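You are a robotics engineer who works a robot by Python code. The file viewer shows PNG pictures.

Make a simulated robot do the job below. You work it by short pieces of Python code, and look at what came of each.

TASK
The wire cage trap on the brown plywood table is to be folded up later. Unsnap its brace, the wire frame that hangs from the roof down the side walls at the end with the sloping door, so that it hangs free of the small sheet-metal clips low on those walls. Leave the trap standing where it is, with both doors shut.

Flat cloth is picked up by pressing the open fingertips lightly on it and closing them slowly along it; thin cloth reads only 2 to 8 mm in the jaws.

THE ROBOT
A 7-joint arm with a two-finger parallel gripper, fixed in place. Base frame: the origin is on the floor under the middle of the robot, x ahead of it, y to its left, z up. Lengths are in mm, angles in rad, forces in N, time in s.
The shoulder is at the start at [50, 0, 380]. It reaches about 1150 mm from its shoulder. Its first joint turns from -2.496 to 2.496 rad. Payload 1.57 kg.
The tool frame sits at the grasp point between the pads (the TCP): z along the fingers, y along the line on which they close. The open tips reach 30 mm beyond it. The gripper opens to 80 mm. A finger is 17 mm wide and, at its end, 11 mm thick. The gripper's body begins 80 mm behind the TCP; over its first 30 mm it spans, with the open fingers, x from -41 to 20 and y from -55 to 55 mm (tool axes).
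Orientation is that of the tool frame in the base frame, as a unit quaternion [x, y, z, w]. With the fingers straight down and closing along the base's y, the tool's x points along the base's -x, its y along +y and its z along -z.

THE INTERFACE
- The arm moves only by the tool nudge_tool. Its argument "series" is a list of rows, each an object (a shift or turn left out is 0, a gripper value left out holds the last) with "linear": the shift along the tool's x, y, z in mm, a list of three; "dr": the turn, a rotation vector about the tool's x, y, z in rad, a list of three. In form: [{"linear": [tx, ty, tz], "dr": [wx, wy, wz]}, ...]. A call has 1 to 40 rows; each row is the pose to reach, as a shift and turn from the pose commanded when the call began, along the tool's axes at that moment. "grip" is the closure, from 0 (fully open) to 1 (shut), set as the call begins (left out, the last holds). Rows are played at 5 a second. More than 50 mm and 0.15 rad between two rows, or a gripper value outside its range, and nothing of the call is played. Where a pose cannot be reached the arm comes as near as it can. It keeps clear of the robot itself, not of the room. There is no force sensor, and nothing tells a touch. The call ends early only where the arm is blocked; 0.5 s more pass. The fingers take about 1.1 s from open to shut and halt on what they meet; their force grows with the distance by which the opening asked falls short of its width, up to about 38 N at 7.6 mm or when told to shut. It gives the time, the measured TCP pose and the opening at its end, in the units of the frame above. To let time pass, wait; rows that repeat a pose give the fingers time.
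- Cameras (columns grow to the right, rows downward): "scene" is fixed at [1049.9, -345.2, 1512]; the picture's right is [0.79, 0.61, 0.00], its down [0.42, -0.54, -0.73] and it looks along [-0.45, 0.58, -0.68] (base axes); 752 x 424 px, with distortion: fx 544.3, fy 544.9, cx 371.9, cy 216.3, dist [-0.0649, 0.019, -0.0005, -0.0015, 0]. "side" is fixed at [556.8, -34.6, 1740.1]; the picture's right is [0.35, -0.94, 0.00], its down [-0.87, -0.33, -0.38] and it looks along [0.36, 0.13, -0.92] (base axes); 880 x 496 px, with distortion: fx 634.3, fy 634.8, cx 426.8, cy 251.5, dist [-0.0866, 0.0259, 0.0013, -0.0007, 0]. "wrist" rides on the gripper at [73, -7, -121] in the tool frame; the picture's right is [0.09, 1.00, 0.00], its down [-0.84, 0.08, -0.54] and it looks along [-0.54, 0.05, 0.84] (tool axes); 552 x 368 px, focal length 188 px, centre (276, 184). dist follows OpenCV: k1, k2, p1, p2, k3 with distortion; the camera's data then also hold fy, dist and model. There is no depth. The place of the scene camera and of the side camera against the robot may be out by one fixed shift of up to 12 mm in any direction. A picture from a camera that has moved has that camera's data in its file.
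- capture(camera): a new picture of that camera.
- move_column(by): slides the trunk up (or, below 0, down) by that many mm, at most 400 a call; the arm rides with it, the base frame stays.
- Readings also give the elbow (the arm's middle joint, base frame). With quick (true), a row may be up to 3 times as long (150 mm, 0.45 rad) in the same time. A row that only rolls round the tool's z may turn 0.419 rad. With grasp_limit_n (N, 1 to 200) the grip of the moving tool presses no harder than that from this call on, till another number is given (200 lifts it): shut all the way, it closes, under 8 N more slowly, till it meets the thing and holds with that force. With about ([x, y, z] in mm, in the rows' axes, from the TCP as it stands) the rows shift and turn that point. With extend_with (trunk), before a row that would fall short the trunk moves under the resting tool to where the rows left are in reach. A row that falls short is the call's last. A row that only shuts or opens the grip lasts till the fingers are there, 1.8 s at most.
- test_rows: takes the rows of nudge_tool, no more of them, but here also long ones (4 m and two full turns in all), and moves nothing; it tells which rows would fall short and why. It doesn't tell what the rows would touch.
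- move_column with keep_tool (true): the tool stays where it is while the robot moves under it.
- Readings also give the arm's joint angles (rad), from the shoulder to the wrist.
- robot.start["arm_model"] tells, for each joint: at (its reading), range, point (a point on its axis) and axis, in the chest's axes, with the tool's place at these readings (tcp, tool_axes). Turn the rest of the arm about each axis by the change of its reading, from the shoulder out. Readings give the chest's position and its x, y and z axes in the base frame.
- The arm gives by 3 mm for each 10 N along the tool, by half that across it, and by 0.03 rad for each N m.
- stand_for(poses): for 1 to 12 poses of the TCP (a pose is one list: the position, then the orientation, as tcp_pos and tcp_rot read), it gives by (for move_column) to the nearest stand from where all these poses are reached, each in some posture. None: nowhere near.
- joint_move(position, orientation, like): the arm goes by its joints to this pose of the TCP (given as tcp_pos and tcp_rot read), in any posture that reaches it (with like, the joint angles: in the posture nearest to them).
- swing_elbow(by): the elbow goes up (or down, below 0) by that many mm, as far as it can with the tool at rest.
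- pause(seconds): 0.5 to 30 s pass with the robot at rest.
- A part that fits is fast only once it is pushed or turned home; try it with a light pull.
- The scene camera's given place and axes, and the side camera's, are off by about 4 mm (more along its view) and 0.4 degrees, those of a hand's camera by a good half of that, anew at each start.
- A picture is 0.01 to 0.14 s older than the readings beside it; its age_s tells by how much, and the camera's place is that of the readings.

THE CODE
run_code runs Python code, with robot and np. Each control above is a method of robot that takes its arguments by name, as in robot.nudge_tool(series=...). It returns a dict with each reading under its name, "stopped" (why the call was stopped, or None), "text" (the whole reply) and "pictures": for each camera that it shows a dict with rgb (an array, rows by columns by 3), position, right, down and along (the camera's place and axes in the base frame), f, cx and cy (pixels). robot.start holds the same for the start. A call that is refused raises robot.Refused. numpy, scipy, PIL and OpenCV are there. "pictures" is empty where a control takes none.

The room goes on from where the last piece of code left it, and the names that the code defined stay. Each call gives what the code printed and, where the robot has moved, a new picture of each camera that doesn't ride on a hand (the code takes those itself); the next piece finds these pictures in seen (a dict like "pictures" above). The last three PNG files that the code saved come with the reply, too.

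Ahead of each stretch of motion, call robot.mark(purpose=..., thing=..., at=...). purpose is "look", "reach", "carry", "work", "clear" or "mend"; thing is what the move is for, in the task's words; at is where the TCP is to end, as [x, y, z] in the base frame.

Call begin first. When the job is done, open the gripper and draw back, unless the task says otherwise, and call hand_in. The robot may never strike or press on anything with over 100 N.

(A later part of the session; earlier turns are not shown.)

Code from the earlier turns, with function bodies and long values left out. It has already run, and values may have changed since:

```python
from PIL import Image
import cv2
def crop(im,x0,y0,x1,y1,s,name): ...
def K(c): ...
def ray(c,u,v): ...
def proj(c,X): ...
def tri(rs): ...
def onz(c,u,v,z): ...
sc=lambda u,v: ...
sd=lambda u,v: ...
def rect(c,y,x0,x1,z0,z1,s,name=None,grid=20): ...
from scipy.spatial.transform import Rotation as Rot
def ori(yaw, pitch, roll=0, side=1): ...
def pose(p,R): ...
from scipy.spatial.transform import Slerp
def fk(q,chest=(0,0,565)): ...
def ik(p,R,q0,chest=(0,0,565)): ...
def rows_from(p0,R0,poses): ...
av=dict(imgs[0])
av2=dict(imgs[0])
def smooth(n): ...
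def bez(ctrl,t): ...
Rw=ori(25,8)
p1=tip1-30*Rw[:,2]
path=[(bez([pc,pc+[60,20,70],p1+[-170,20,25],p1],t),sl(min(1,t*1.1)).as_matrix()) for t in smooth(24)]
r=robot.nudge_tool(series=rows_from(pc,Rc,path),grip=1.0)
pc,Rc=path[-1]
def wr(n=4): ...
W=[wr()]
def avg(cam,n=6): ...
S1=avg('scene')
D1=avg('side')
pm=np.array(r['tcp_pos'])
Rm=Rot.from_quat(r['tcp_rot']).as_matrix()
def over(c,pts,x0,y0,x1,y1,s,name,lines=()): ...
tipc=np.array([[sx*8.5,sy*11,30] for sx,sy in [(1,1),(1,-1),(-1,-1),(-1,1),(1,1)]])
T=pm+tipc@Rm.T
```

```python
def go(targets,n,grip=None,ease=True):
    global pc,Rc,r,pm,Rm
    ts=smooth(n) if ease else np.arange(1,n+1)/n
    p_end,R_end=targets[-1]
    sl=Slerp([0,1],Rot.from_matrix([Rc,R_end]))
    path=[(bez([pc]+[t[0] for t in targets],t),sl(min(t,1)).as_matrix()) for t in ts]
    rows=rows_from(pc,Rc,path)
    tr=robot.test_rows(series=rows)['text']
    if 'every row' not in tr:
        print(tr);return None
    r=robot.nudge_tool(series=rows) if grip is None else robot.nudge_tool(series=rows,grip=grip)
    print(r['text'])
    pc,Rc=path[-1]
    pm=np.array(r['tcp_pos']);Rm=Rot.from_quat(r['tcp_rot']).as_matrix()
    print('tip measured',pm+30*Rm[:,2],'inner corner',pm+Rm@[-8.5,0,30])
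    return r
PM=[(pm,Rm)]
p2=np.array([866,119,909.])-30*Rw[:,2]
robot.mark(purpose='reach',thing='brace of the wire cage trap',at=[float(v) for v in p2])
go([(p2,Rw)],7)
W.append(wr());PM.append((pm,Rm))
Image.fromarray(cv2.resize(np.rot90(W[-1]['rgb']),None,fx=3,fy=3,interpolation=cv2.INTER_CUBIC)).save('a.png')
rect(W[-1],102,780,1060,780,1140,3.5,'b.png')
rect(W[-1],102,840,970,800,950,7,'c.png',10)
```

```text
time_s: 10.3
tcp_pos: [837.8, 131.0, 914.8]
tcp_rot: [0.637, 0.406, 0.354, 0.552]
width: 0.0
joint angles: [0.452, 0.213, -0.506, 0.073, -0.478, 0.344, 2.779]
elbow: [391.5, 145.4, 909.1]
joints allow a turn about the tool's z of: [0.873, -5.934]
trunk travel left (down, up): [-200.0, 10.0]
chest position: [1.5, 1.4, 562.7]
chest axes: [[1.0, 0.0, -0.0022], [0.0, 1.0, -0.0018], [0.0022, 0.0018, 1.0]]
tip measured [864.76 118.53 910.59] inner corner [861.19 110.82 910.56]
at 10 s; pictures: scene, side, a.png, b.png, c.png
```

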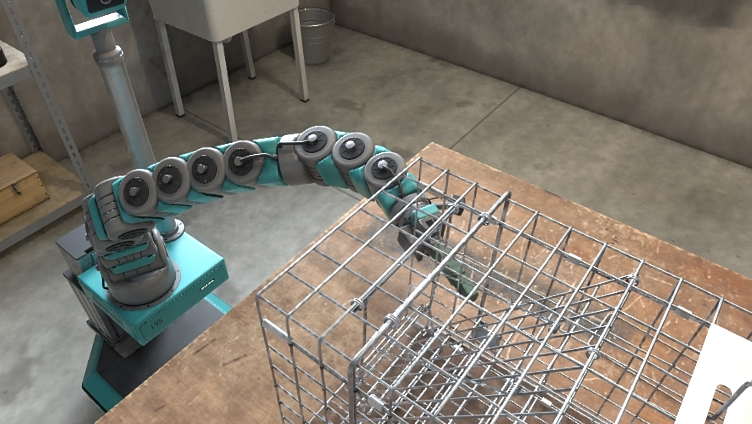

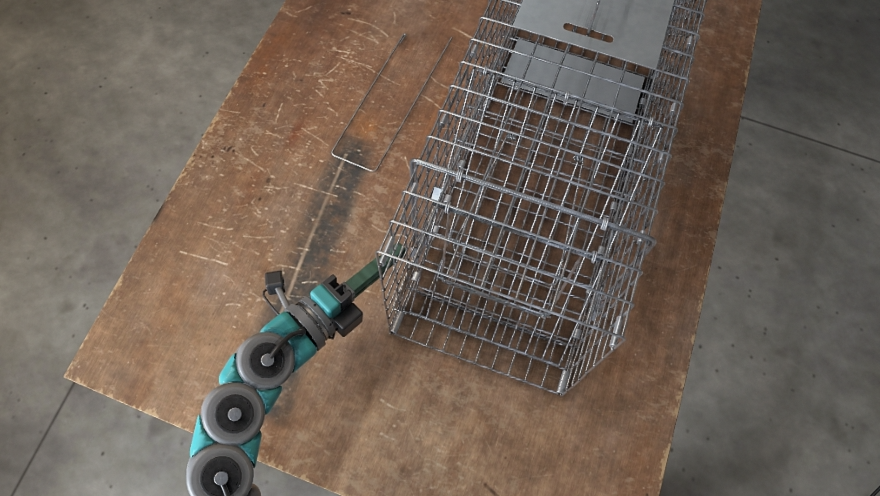

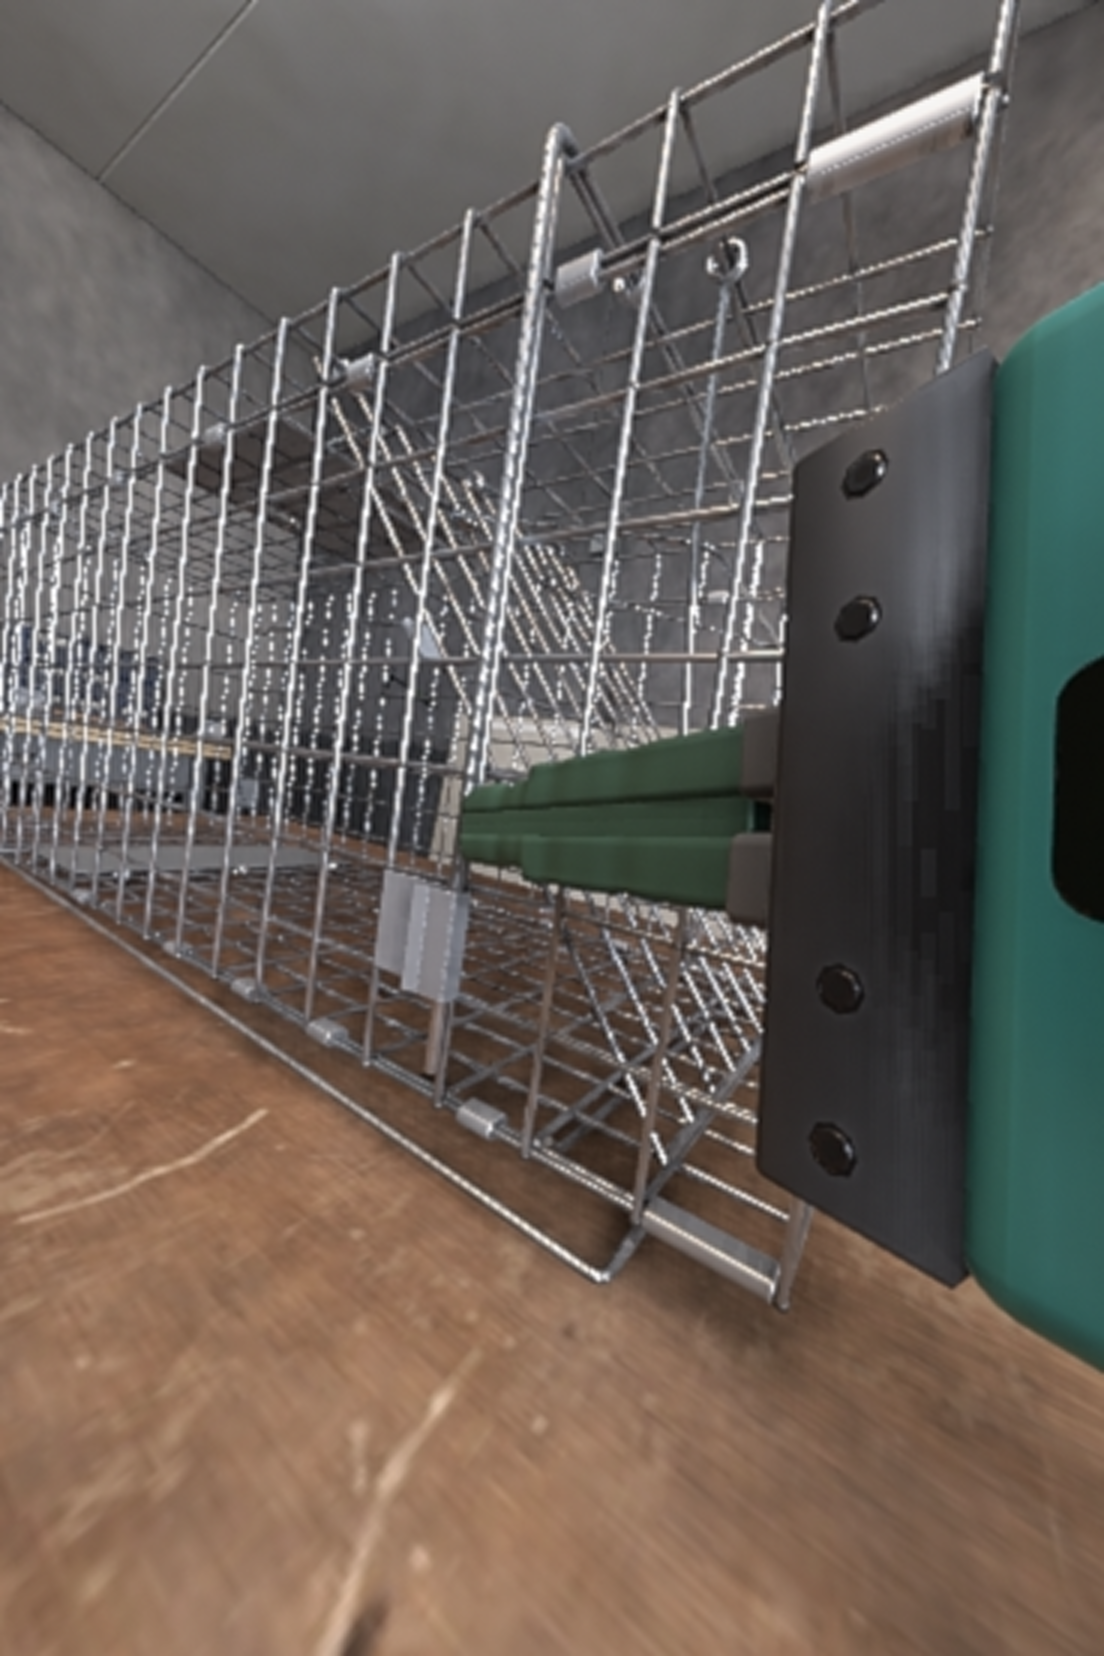

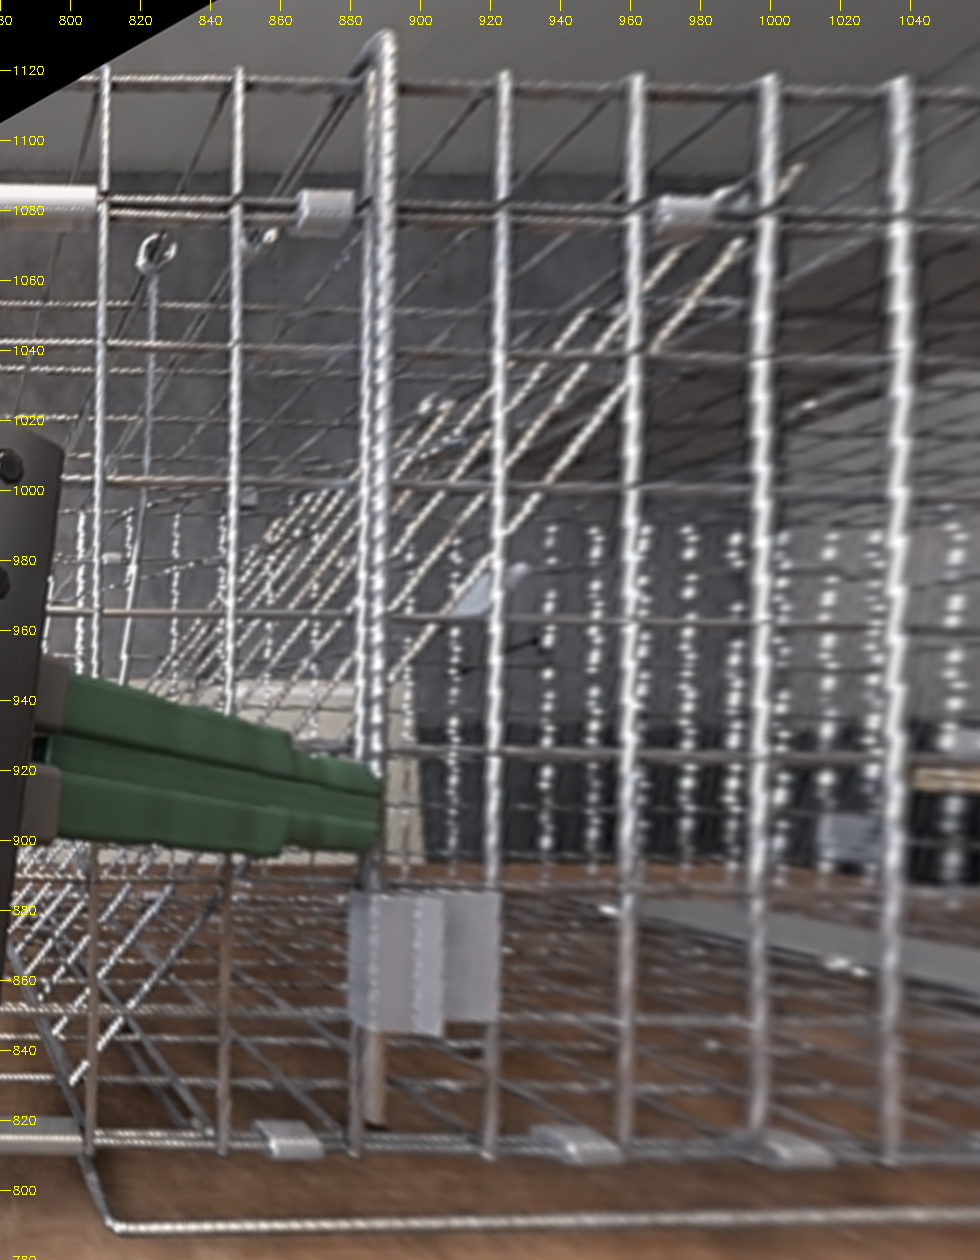

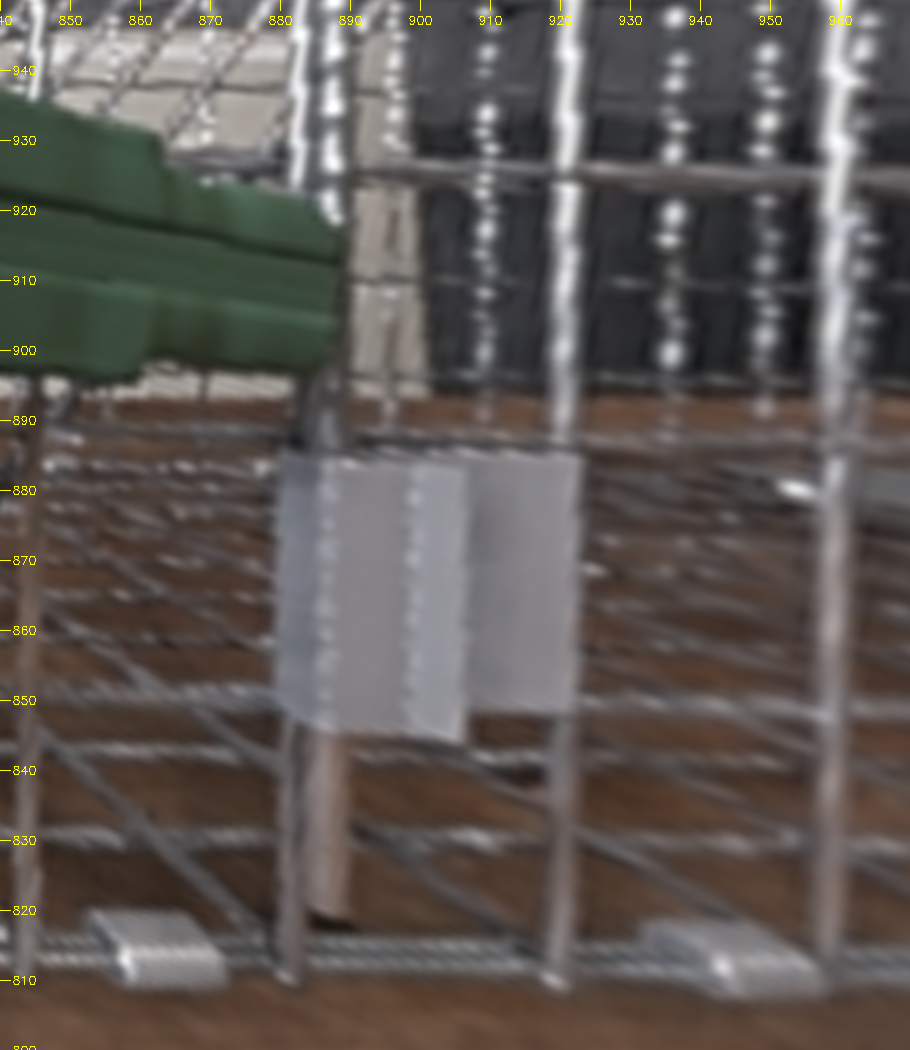

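```python
S2=avg('scene',8);D2=avg('side',8)
from scipy.ndimage import map_coordinates, gaussian_filter1d
# wire positions in the two wrist pictures, on plane y=102
def prof(c,y,z0,z1,x0=760,x1=1090,shear=0.013):
    xs=np.arange(x0,x1,0.1);zs=np.arange(z0,z1,0.5)
    XX,ZZ=np.meshgrid(xs,zs)
    X=np.stack([XX+shear*(ZZ-909),np.full(XX.shape,y),ZZ],-1).reshape(-1,3)-c['position']
    w=X@c['along'];u=c['f']*(X@c['right'])/w+c['cx'];v=c['f']*(X@c['down'])/w+c['cy']
    g=c['rgb'].astype(float)[...,2]
    return xs,map_coordinates(g,[v,u],order=3).reshape(XX.shape).mean(0)
for c in W:
  for z0,z1 in [(820,846),(970,1035),(1045,1075)]:
    xs,p=prof(c,102,z0,z1)
    out=[]
    for k in range(-2,5):
        xc=882.5+38.1*k
        m=(xs>xc-3.5)&(xs<xc+(2.0 if k==0 else 3.5))
        out.append(xs[m][np.argmax(gaussian_filter1d(p,5)[m])])
    out=np.array(out);kk=np.arange(-2,5);ok=kk!=0
    print(z0,out,np.polyfit(kk[ok],out[ok],1))
T=pm+tipc@Rm.T
lines=[T]+[np.array([[760,102,z+1.5],[960,102,z-1]]) for z in (889,927,965)]+[np.array([[x-0.4,102,880],[x+1,102,980]]) for x in (806.3,844.4,882.5)]
over(D2,[],360,215,440,295,14,'a.png',lines)
over(D2,[],360,215,440,295,14,'b.png')
over(S2,[],430,255,510,335,14,'c.png',lines)
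```

```text
820 [ 806.8  845.3  882.9  921.7  960.3  998.9 1036.6] [ 38.33 883.54]
970 [ 806.4  845.3  883.   921.3  959.7  997.2 1036.7] [ 38.26 883.13]
1045 [ 806.6  845.1  883.   921.2  959.5  996.9 1036.4] [ 38.19 883.06]
820 [ 806.4  844.6  882.1  921.3  959.7  997.9 1035.4] [ 38.23 882.95]
970 [ 806.5  845.3  882.8  921.   959.1  996.3 1035.5] [ 38.04 882.9 ]
1045 [ 807.1  845.3  882.9  921.   959.1  996.2 1035.3] [ 37.94 883.07]
at 10 s; pictures: a.png, b.png, c.png
```

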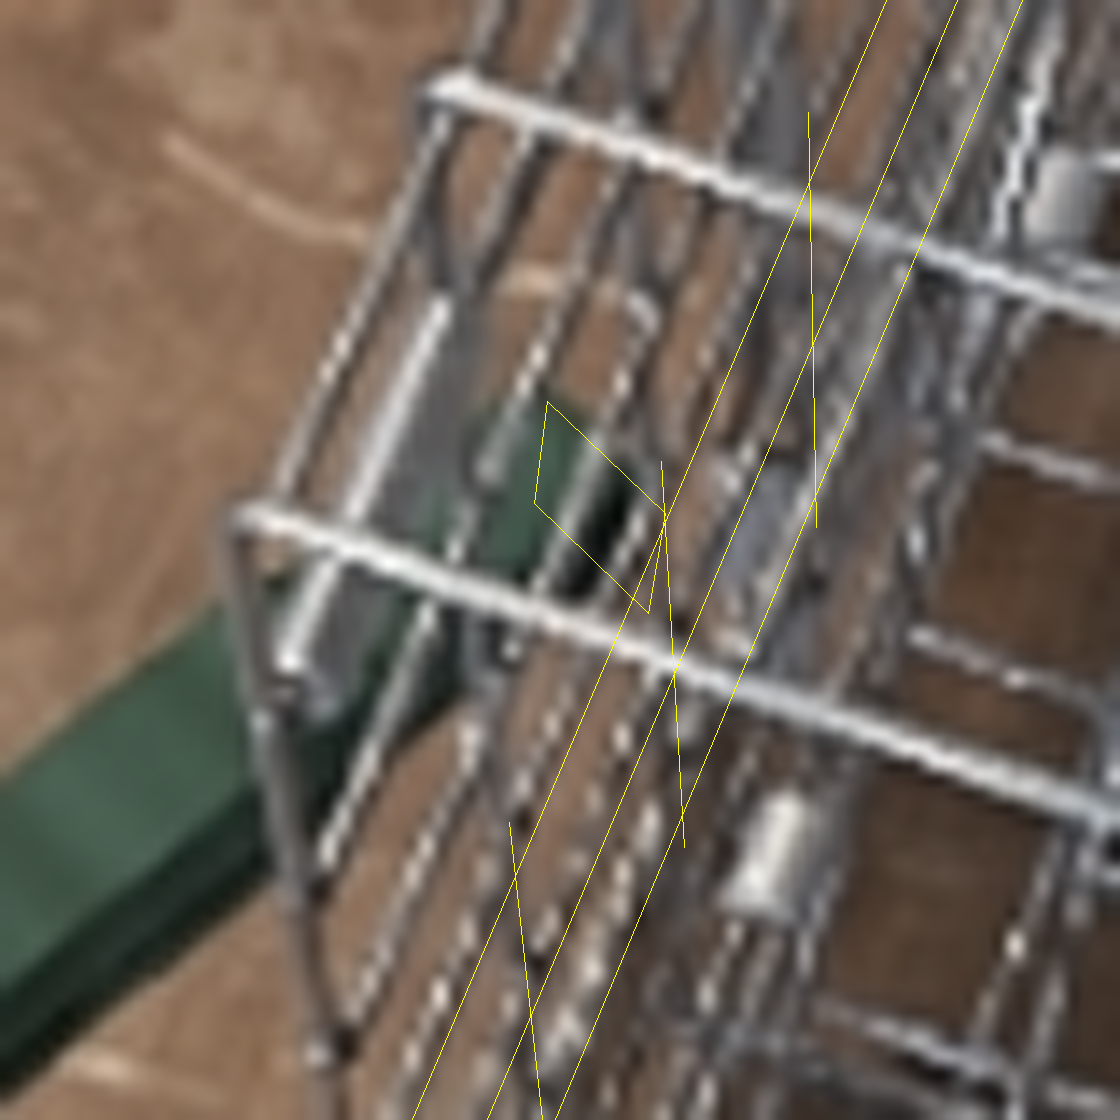

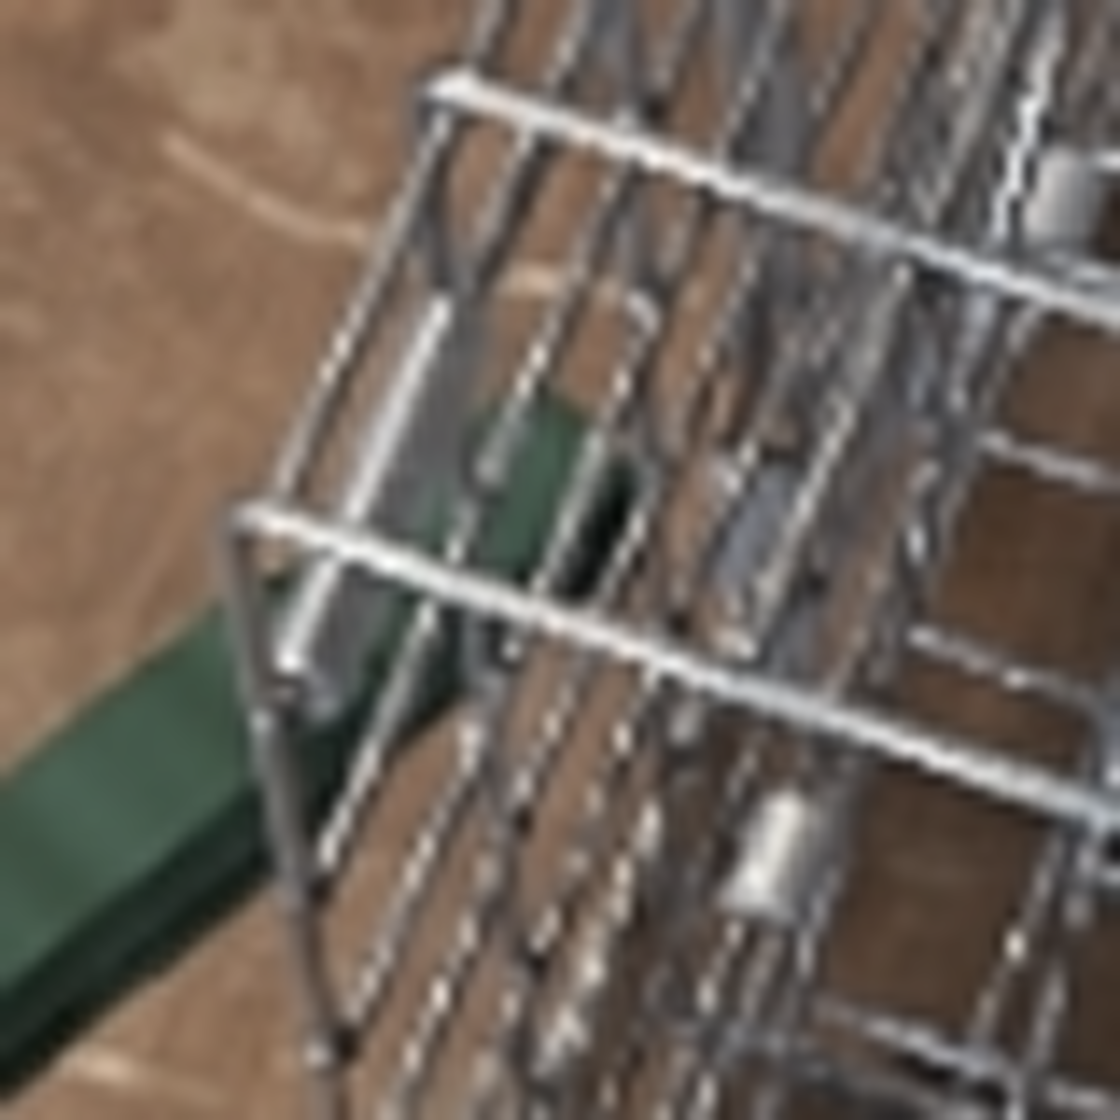

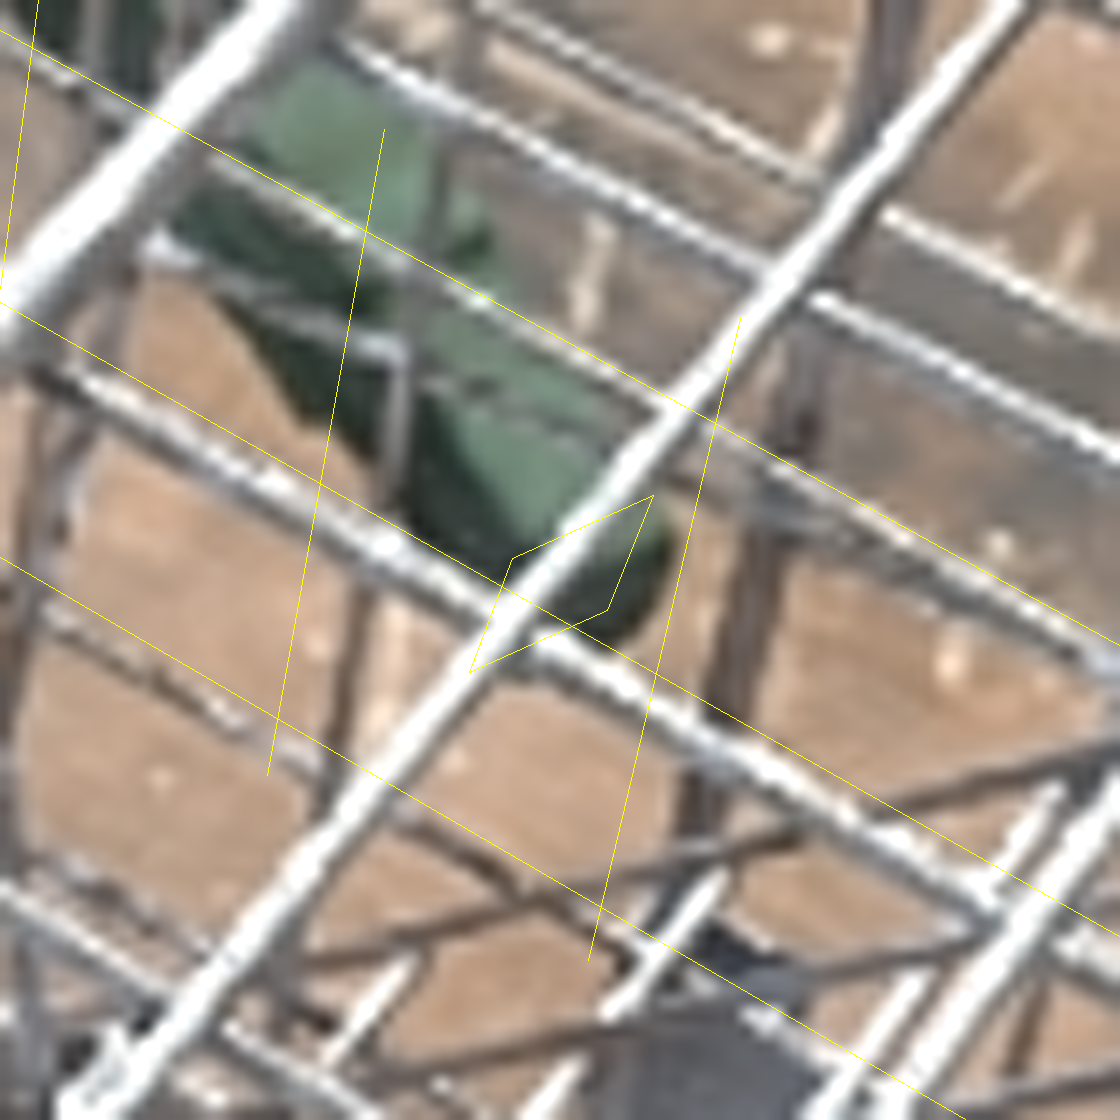

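```python
def sample(c,X):
    sh=X.shape[:-1]
    Xr=X.reshape(-1,3)-c['position']
    a,b,w=Xr@c['right'],Xr@c['down'],Xr@c['along'];a=a/w;b=b/w
    d=c.get('dist',None)
    if d is not None:
        r2=a*a+b*b;k=1+d[0]*r2+d[1]*r2*r2
        a,b=a*k+2*d[2]*a*b+d[3]*(r2+2*a*a),b*k+d[2]*(r2+2*b*b)+2*d[3]*a*b
    u=c['f']*a+c['cx'];v=c.get('fy',c['f'])*b+c['cy']
    return np.stack([map_coordinates(c['rgb'][...,i].astype(float),[v,u],order=3,mode='nearest') for i in range(3)],-1).reshape(*sh,3)
def plane(c,o,ea,eb,ar,br,s,grid=5):
    A,B=np.meshgrid(np.arange(*ar,1/s),np.arange(*br,1/s))
    im=np.clip(sample(c,np.array(o)+A[...,None]*np.array(ea)+B[...,None]*np.array(eb)),0,255).astype(np.uint8).copy()
    for a in range(int(np.ceil(ar[0]/grid)*grid),int(ar[1]),grid):
        x=int((a-ar[0])*s);cv2.line(im,(x,0),(x,8),(255,255,0),1);cv2.putText(im,str(a),(x-10,22),0,.4,(255,255,0),1)
    for b in range(int(np.ceil(br[0]/grid)*grid),int(br[1]),grid):
        y=int((b-br[0])*s);cv2.line(im,(0,y),(8,y),(255,255,0),1);cv2.putText(im,str(b),(10,y+4),0,.4,(255,255,0),1)
    return im
p_,R_=PM[0]
im=plane(D1,p_+10.5*R_[:,1],R_[:,2],R_[:,0],(-40,45),(-25,25),12)
im2=plane(S1,p_+10.5*R_[:,1],R_[:,2],R_[:,0],(-40,45),(-25,25),12)
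Image.fromarray(np.vstack([im,im2])).save('a.png')
p_,R_=PM[1]
im=plane(D2,p_+10.5*R_[:,1],R_[:,2],R_[:,0],(-40,45),(-25,25),12)
im2=plane(S2,p_+10.5*R_[:,1],R_[:,2],R_[:,0],(-40,45),(-25,25),12)
Image.fromarray(np.vstack([im,im2])).save('b.png')
im=plane(av2,[0,0,927],[1,0,0],[0,1,0],(760,900),(80,130),8)
im2=plane(av,[0,0,927],[1,0,0],[0,1,0],(760,900),(80,130),8)
im3=plane(av2,[0,0,1119],[1,0,0],[0,1,0],(760,900),(80,130),8)
Image.fromarray(np.vstack([im,im2,im3])).save('c.png')
```

```text
at 10 s; pictures: a.png, b.png, c.png
```

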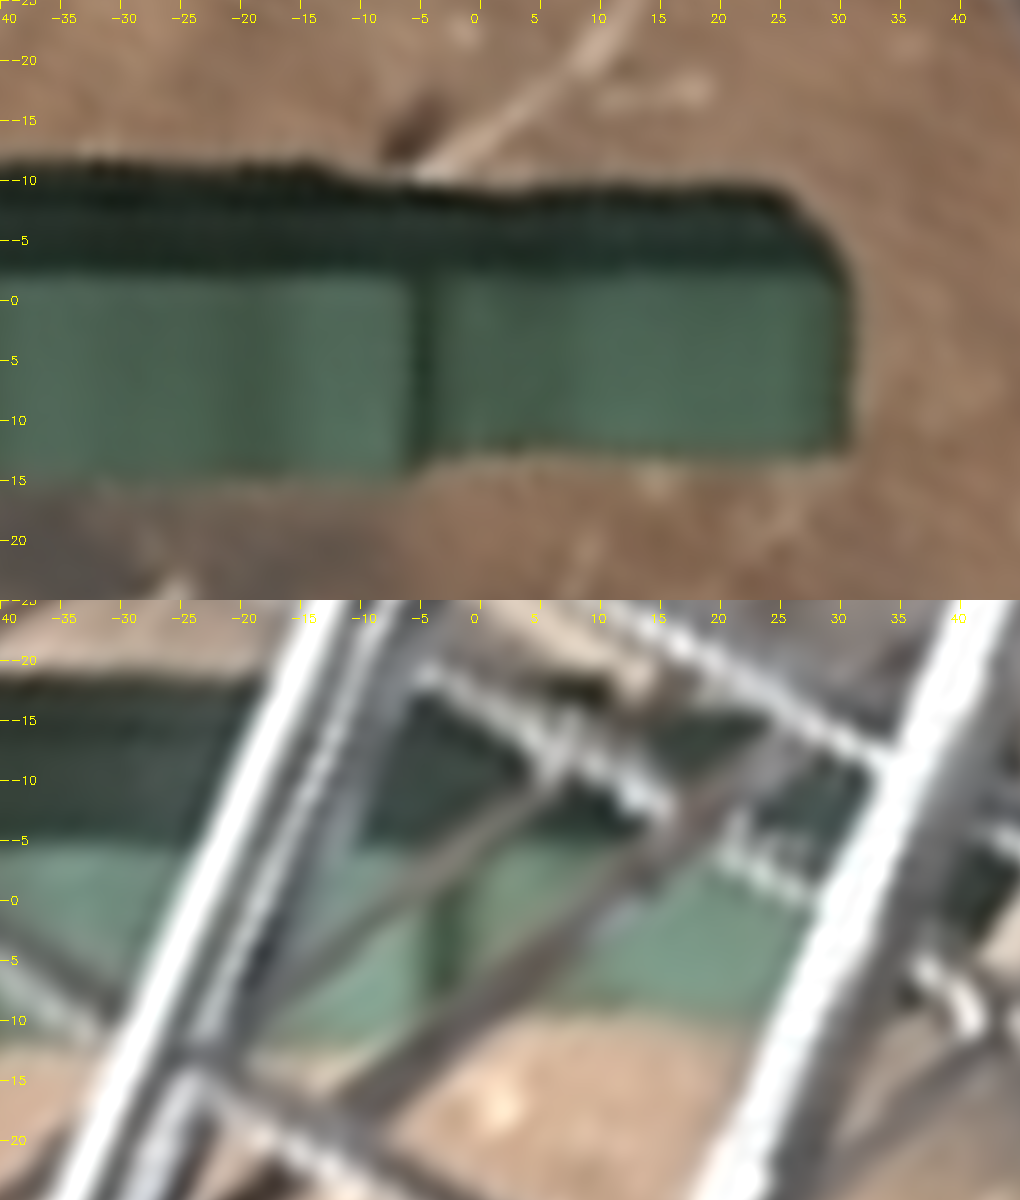

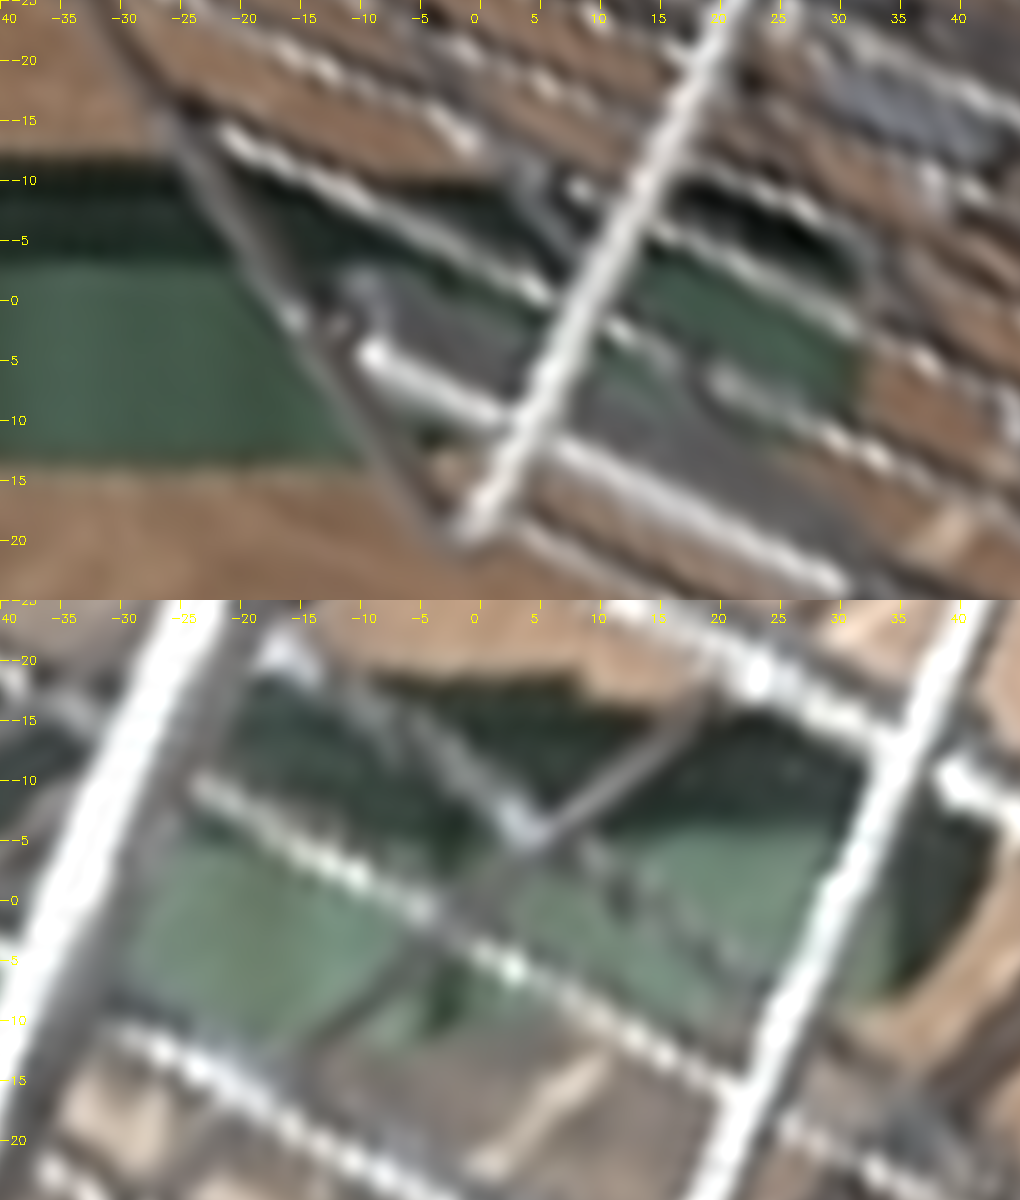

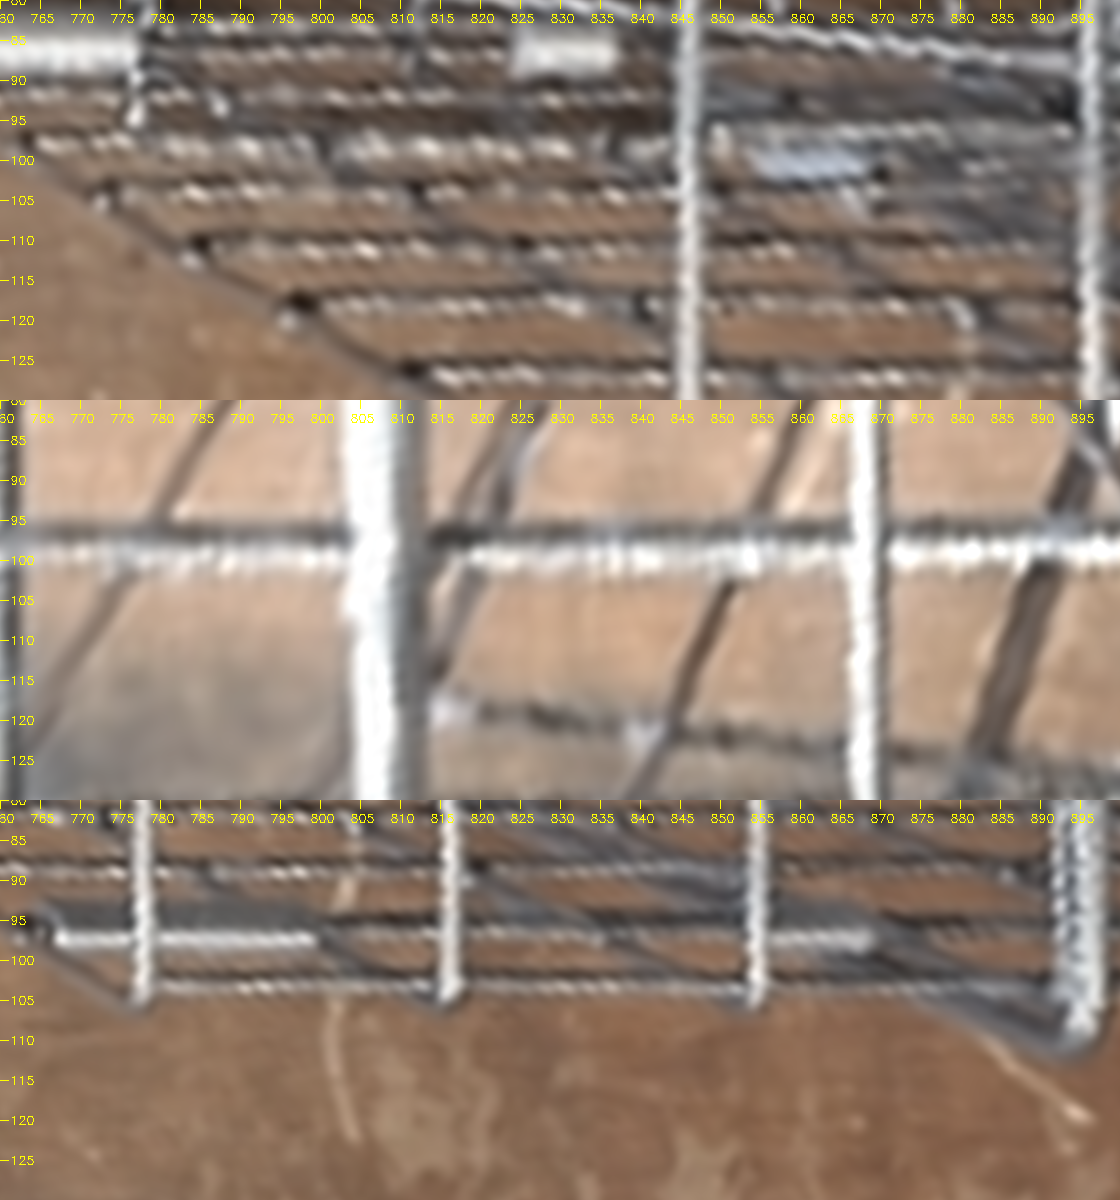

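```python
def play(tips,R=None,grip=None):
    global pc,Rc,r,pm,Rm
    R=Rc if R is None else R
    path=[(np.array(t,float)-30*R[:,2],R) for t in tips]
    rows=rows_from(pc,Rc,path)
    tr=robot.test_rows(series=rows)['text']
    if 'every row' not in tr:
        print(tr);return None
    r=robot.nudge_tool(series=rows) if grip is None else robot.nudge_tool(series=rows,grip=grip)
    print(r['text'])
    pc,Rc=path[-1]
    pm=np.array(r['tcp_pos']);Rm=Rot.from_quat(r['tcp_rot']).as_matrix()
    print('tip cmd',pc+30*Rc[:,2],'tip measured',pm+30*Rm[:,2],'inner corner',pm+Rm@[-8.5,0,30])
    return r
tips=[[868.5,117,909],[871.5,114.8,909],[874.5,113.4,909],[877.5,113,909],[880,113,909]]+[[x,113,909] for x in np.arange(882,896.1,2)]
robot.mark(purpose='work',thing='brace of the wire cage trap',at=[float(v) for v in np.array(tips[-1])-30*Rw[:,2]])
play(tips)
W.append(wr());PM.append((pm,Rm))
rect(W[-1],102,780,1060,780,1140,3.5,'b.png')
rect(W[-1],102,840,970,800,950,7,'c.png',10)
S3=avg('scene');D3=avg('side')
def shift(a,b,x0,y0,x1,y1):
    g=lambda c:cv2.cvtColor(c['rgb'][y0:y1,x0:x1],cv2.COLOR_RGB2GRAY).astype(np.float32)
    w=np.eye(2,3,dtype=np.float32)
    cc,w=cv2.findTransformECC(g(a),g(b),w,cv2.MOTION_TRANSLATION,(3,200,1e-6),None,3)
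    return w[:,2],round(cc,3)
print('trap shift px: plate',shift(av2,D3,520,5,670,60),'front',shift(av2,D3,450,330,600,400),'scene',shift(av,S3,255,285,320,350))
Image.fromarray(np.hstack([over(av,[],320,300,420,424,6,None),over(S3,[],320,300,420,424,6,None)])).save('a.png')
```

```text
time_s: 13.3
tcp_pos: [867.4, 125.8, 913.3]
tcp_rot: [0.637, 0.407, 0.354, 0.551]
width: 0.0
joint angles: [0.382, 0.29, -0.461, 0.019, -0.663, 0.38, 2.697]
elbow: [427.5, 129.5, 884.5]
joints allow a turn about the tool's z of: [1.047, -5.934]
trunk travel left (down, up): [-200.0, 10.0]
chest position: [1.7, 1.4, 562.6]
chest axes: [[1.0, -0.0001, -0.0026], [0.0001, 1.0, -0.0018], [0.0026, 0.0018, 1.0]]
tip cmd [896. 113. 909.] tip measured [894.38 113.39 909.03] inner corner [890.82 105.67 909.01]
trap shift px: plate (array([0.36, 0.1 ], dtype=float32), 0.988) front (array([0.23, 0.07], dtype=float32), 0.919) scene (array([-0.15,  1.42], dtype=float32), 0.66)
at 13 s; pictures: scene, side, b.png, c.png, a.png
```

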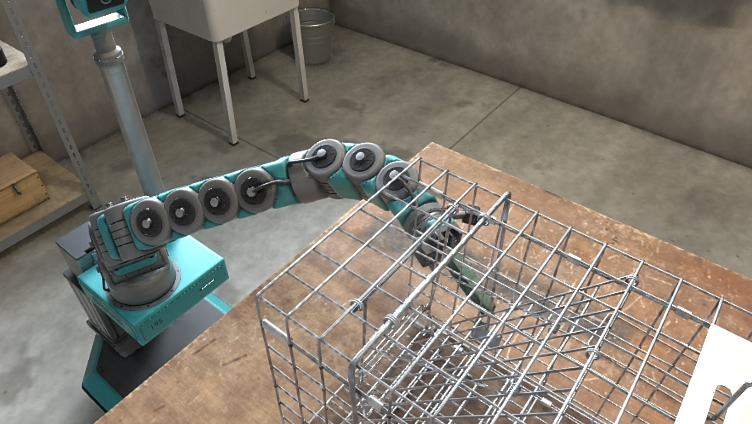

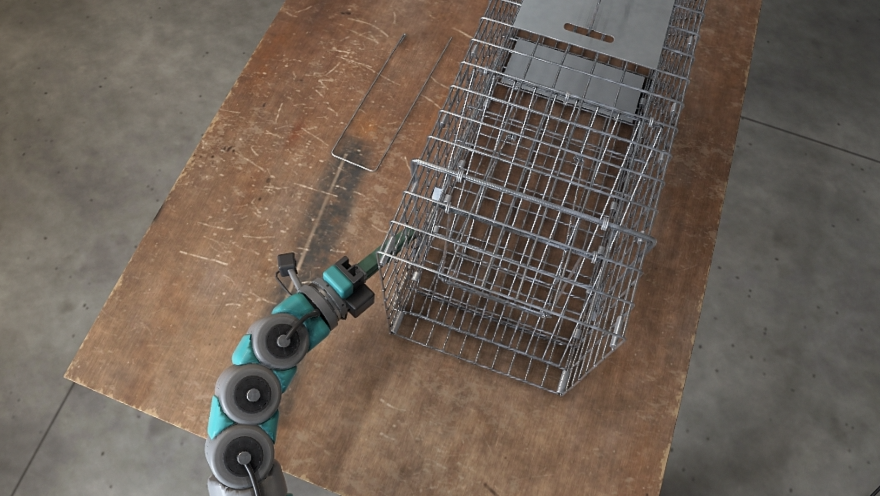

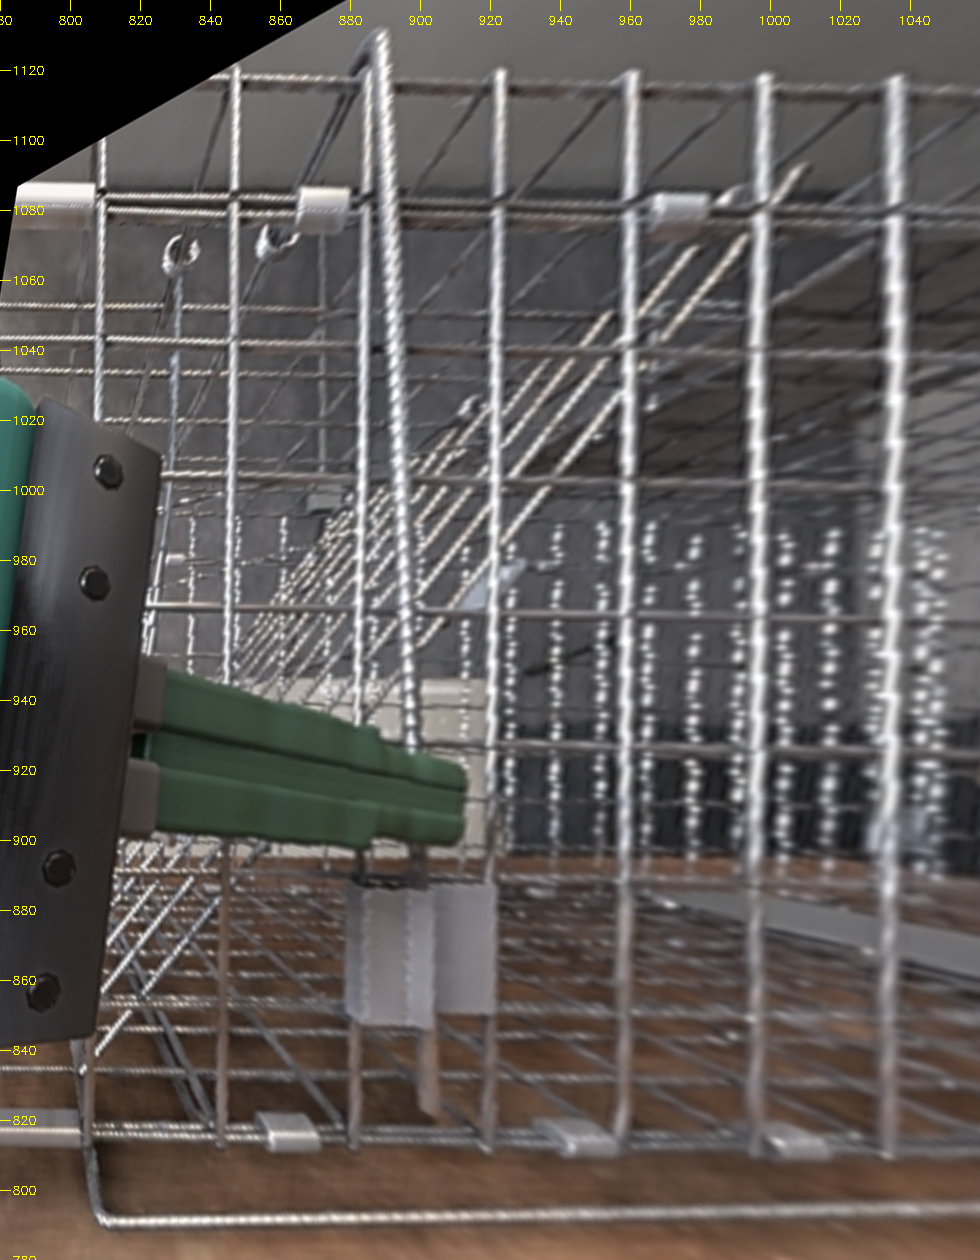

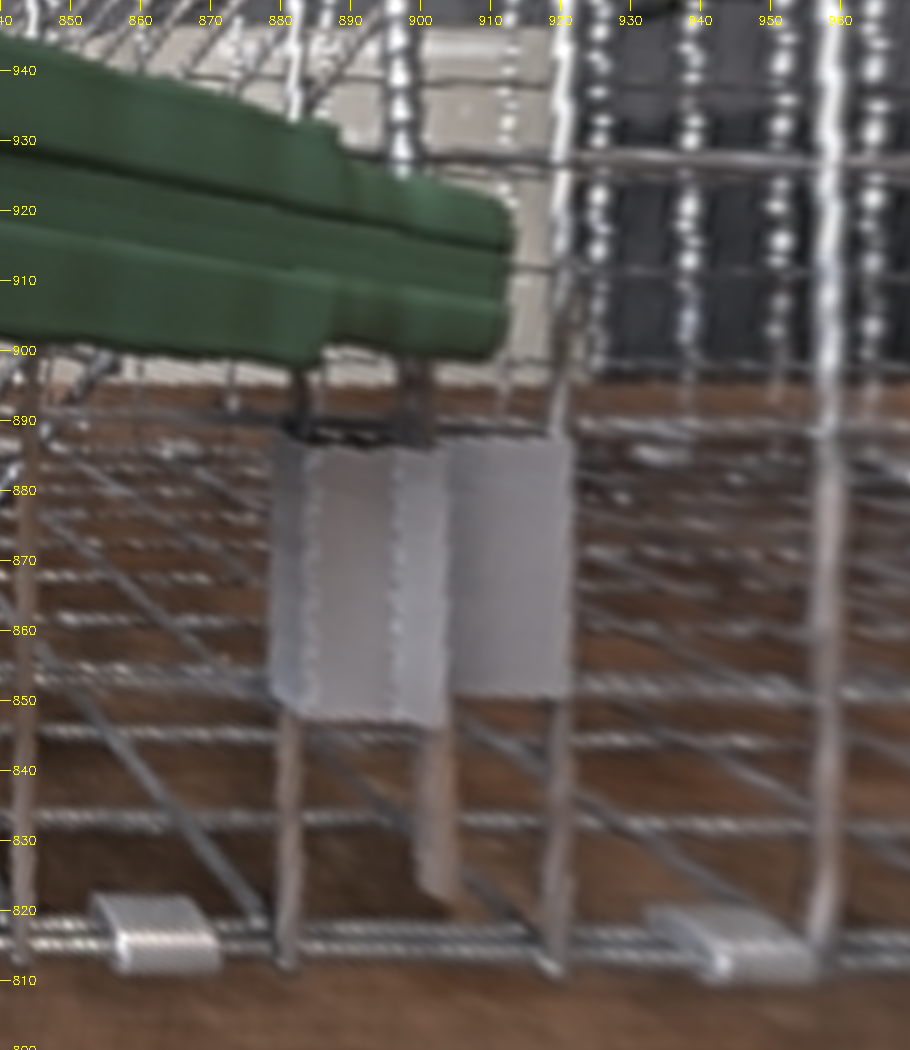

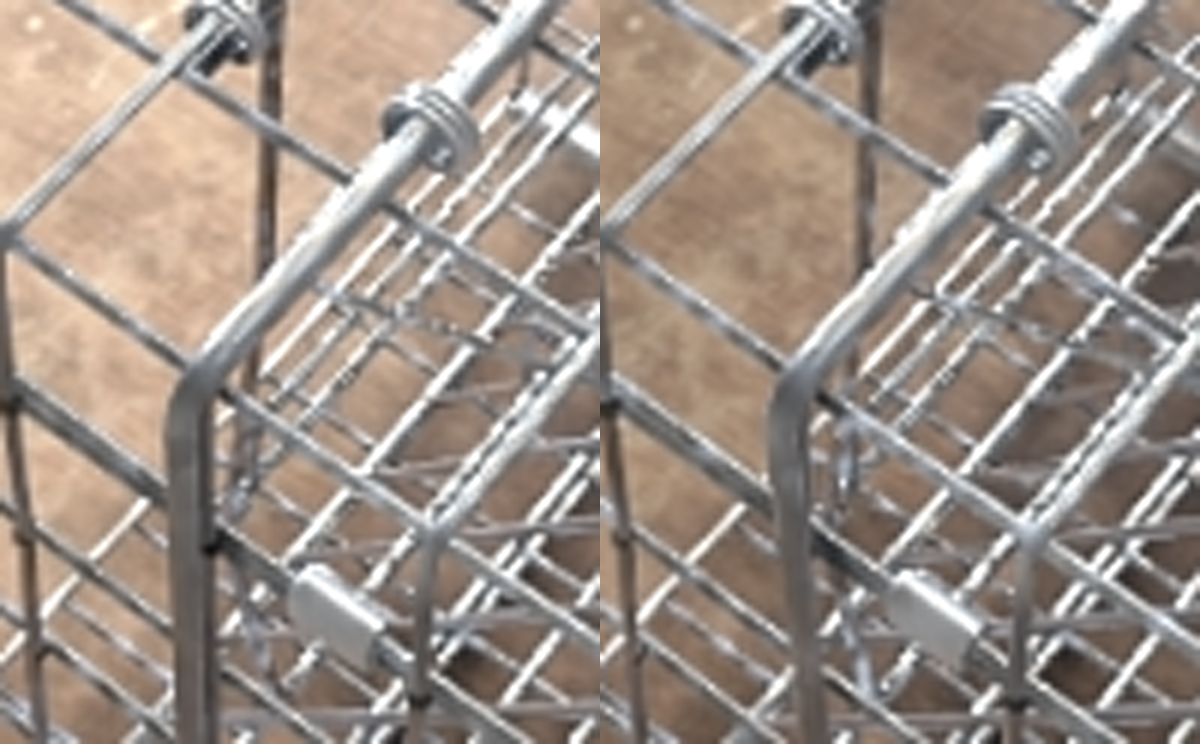

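```python
tips=[[x,112.7,909.5] for x in np.arange(898,908.1,2)]
robot.mark(purpose='work',thing='brace of the wire cage trap',at=[float(v) for v in np.array(tips[-1])-30*Rw[:,2]])
play(tips)
W.append(wr());PM.append((pm,Rm))
rect(W[-1],102,840,970,800,950,7,'c.png',10)
S4=avg('scene');D4=avg('side')
print('trap shift px: plate',shift(av2,D4,520,5,670,60),'front',shift(av2,D4,450,330,600,400))
Image.fromarray(np.hstack([rect(c,-167.7,840,960,800,1140,3.5) for c in (av2,D3,D4)])).save('a.png')
Image.fromarray(cv2.resize(np.rot90(W[-1]['rgb']),None,fx=3,fy=3,interpolation=cv2.INTER_CUBIC)).save('b.png')
```

```text
time_s: 15.3
tcp_pos: [879.9, 125.5, 914.9]
tcp_rot: [0.637, 0.406, 0.354, 0.551]
width: 0.0
joint angles: [0.323, 0.314, -0.428, 0.005, -0.73, 0.386, 2.66]
elbow: [441.2, 125.6, 874.6]
joints allow a turn about the tool's z of: [0.873, -5.76]
trunk travel left (down, up): [-200.0, 10.0]
chest position: [1.7, 1.4, 562.7]
chest axes: [[1.0, 0.0, -0.0026], [0.0, 1.0, -0.0017], [0.0026, 0.0017, 1.0]]
tip cmd [908.  112.7 909.5] tip measured [906.87 113.06 910.65] inner corner [903.3  105.34 910.62]
trap shift px: plate (array([0.39, 0.12], dtype=float32), 0.987) front (array([0.28, 0.11], dtype=float32), 0.908)
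at 15 s; pictures: scene, side, c.png, a.png, b.png
```

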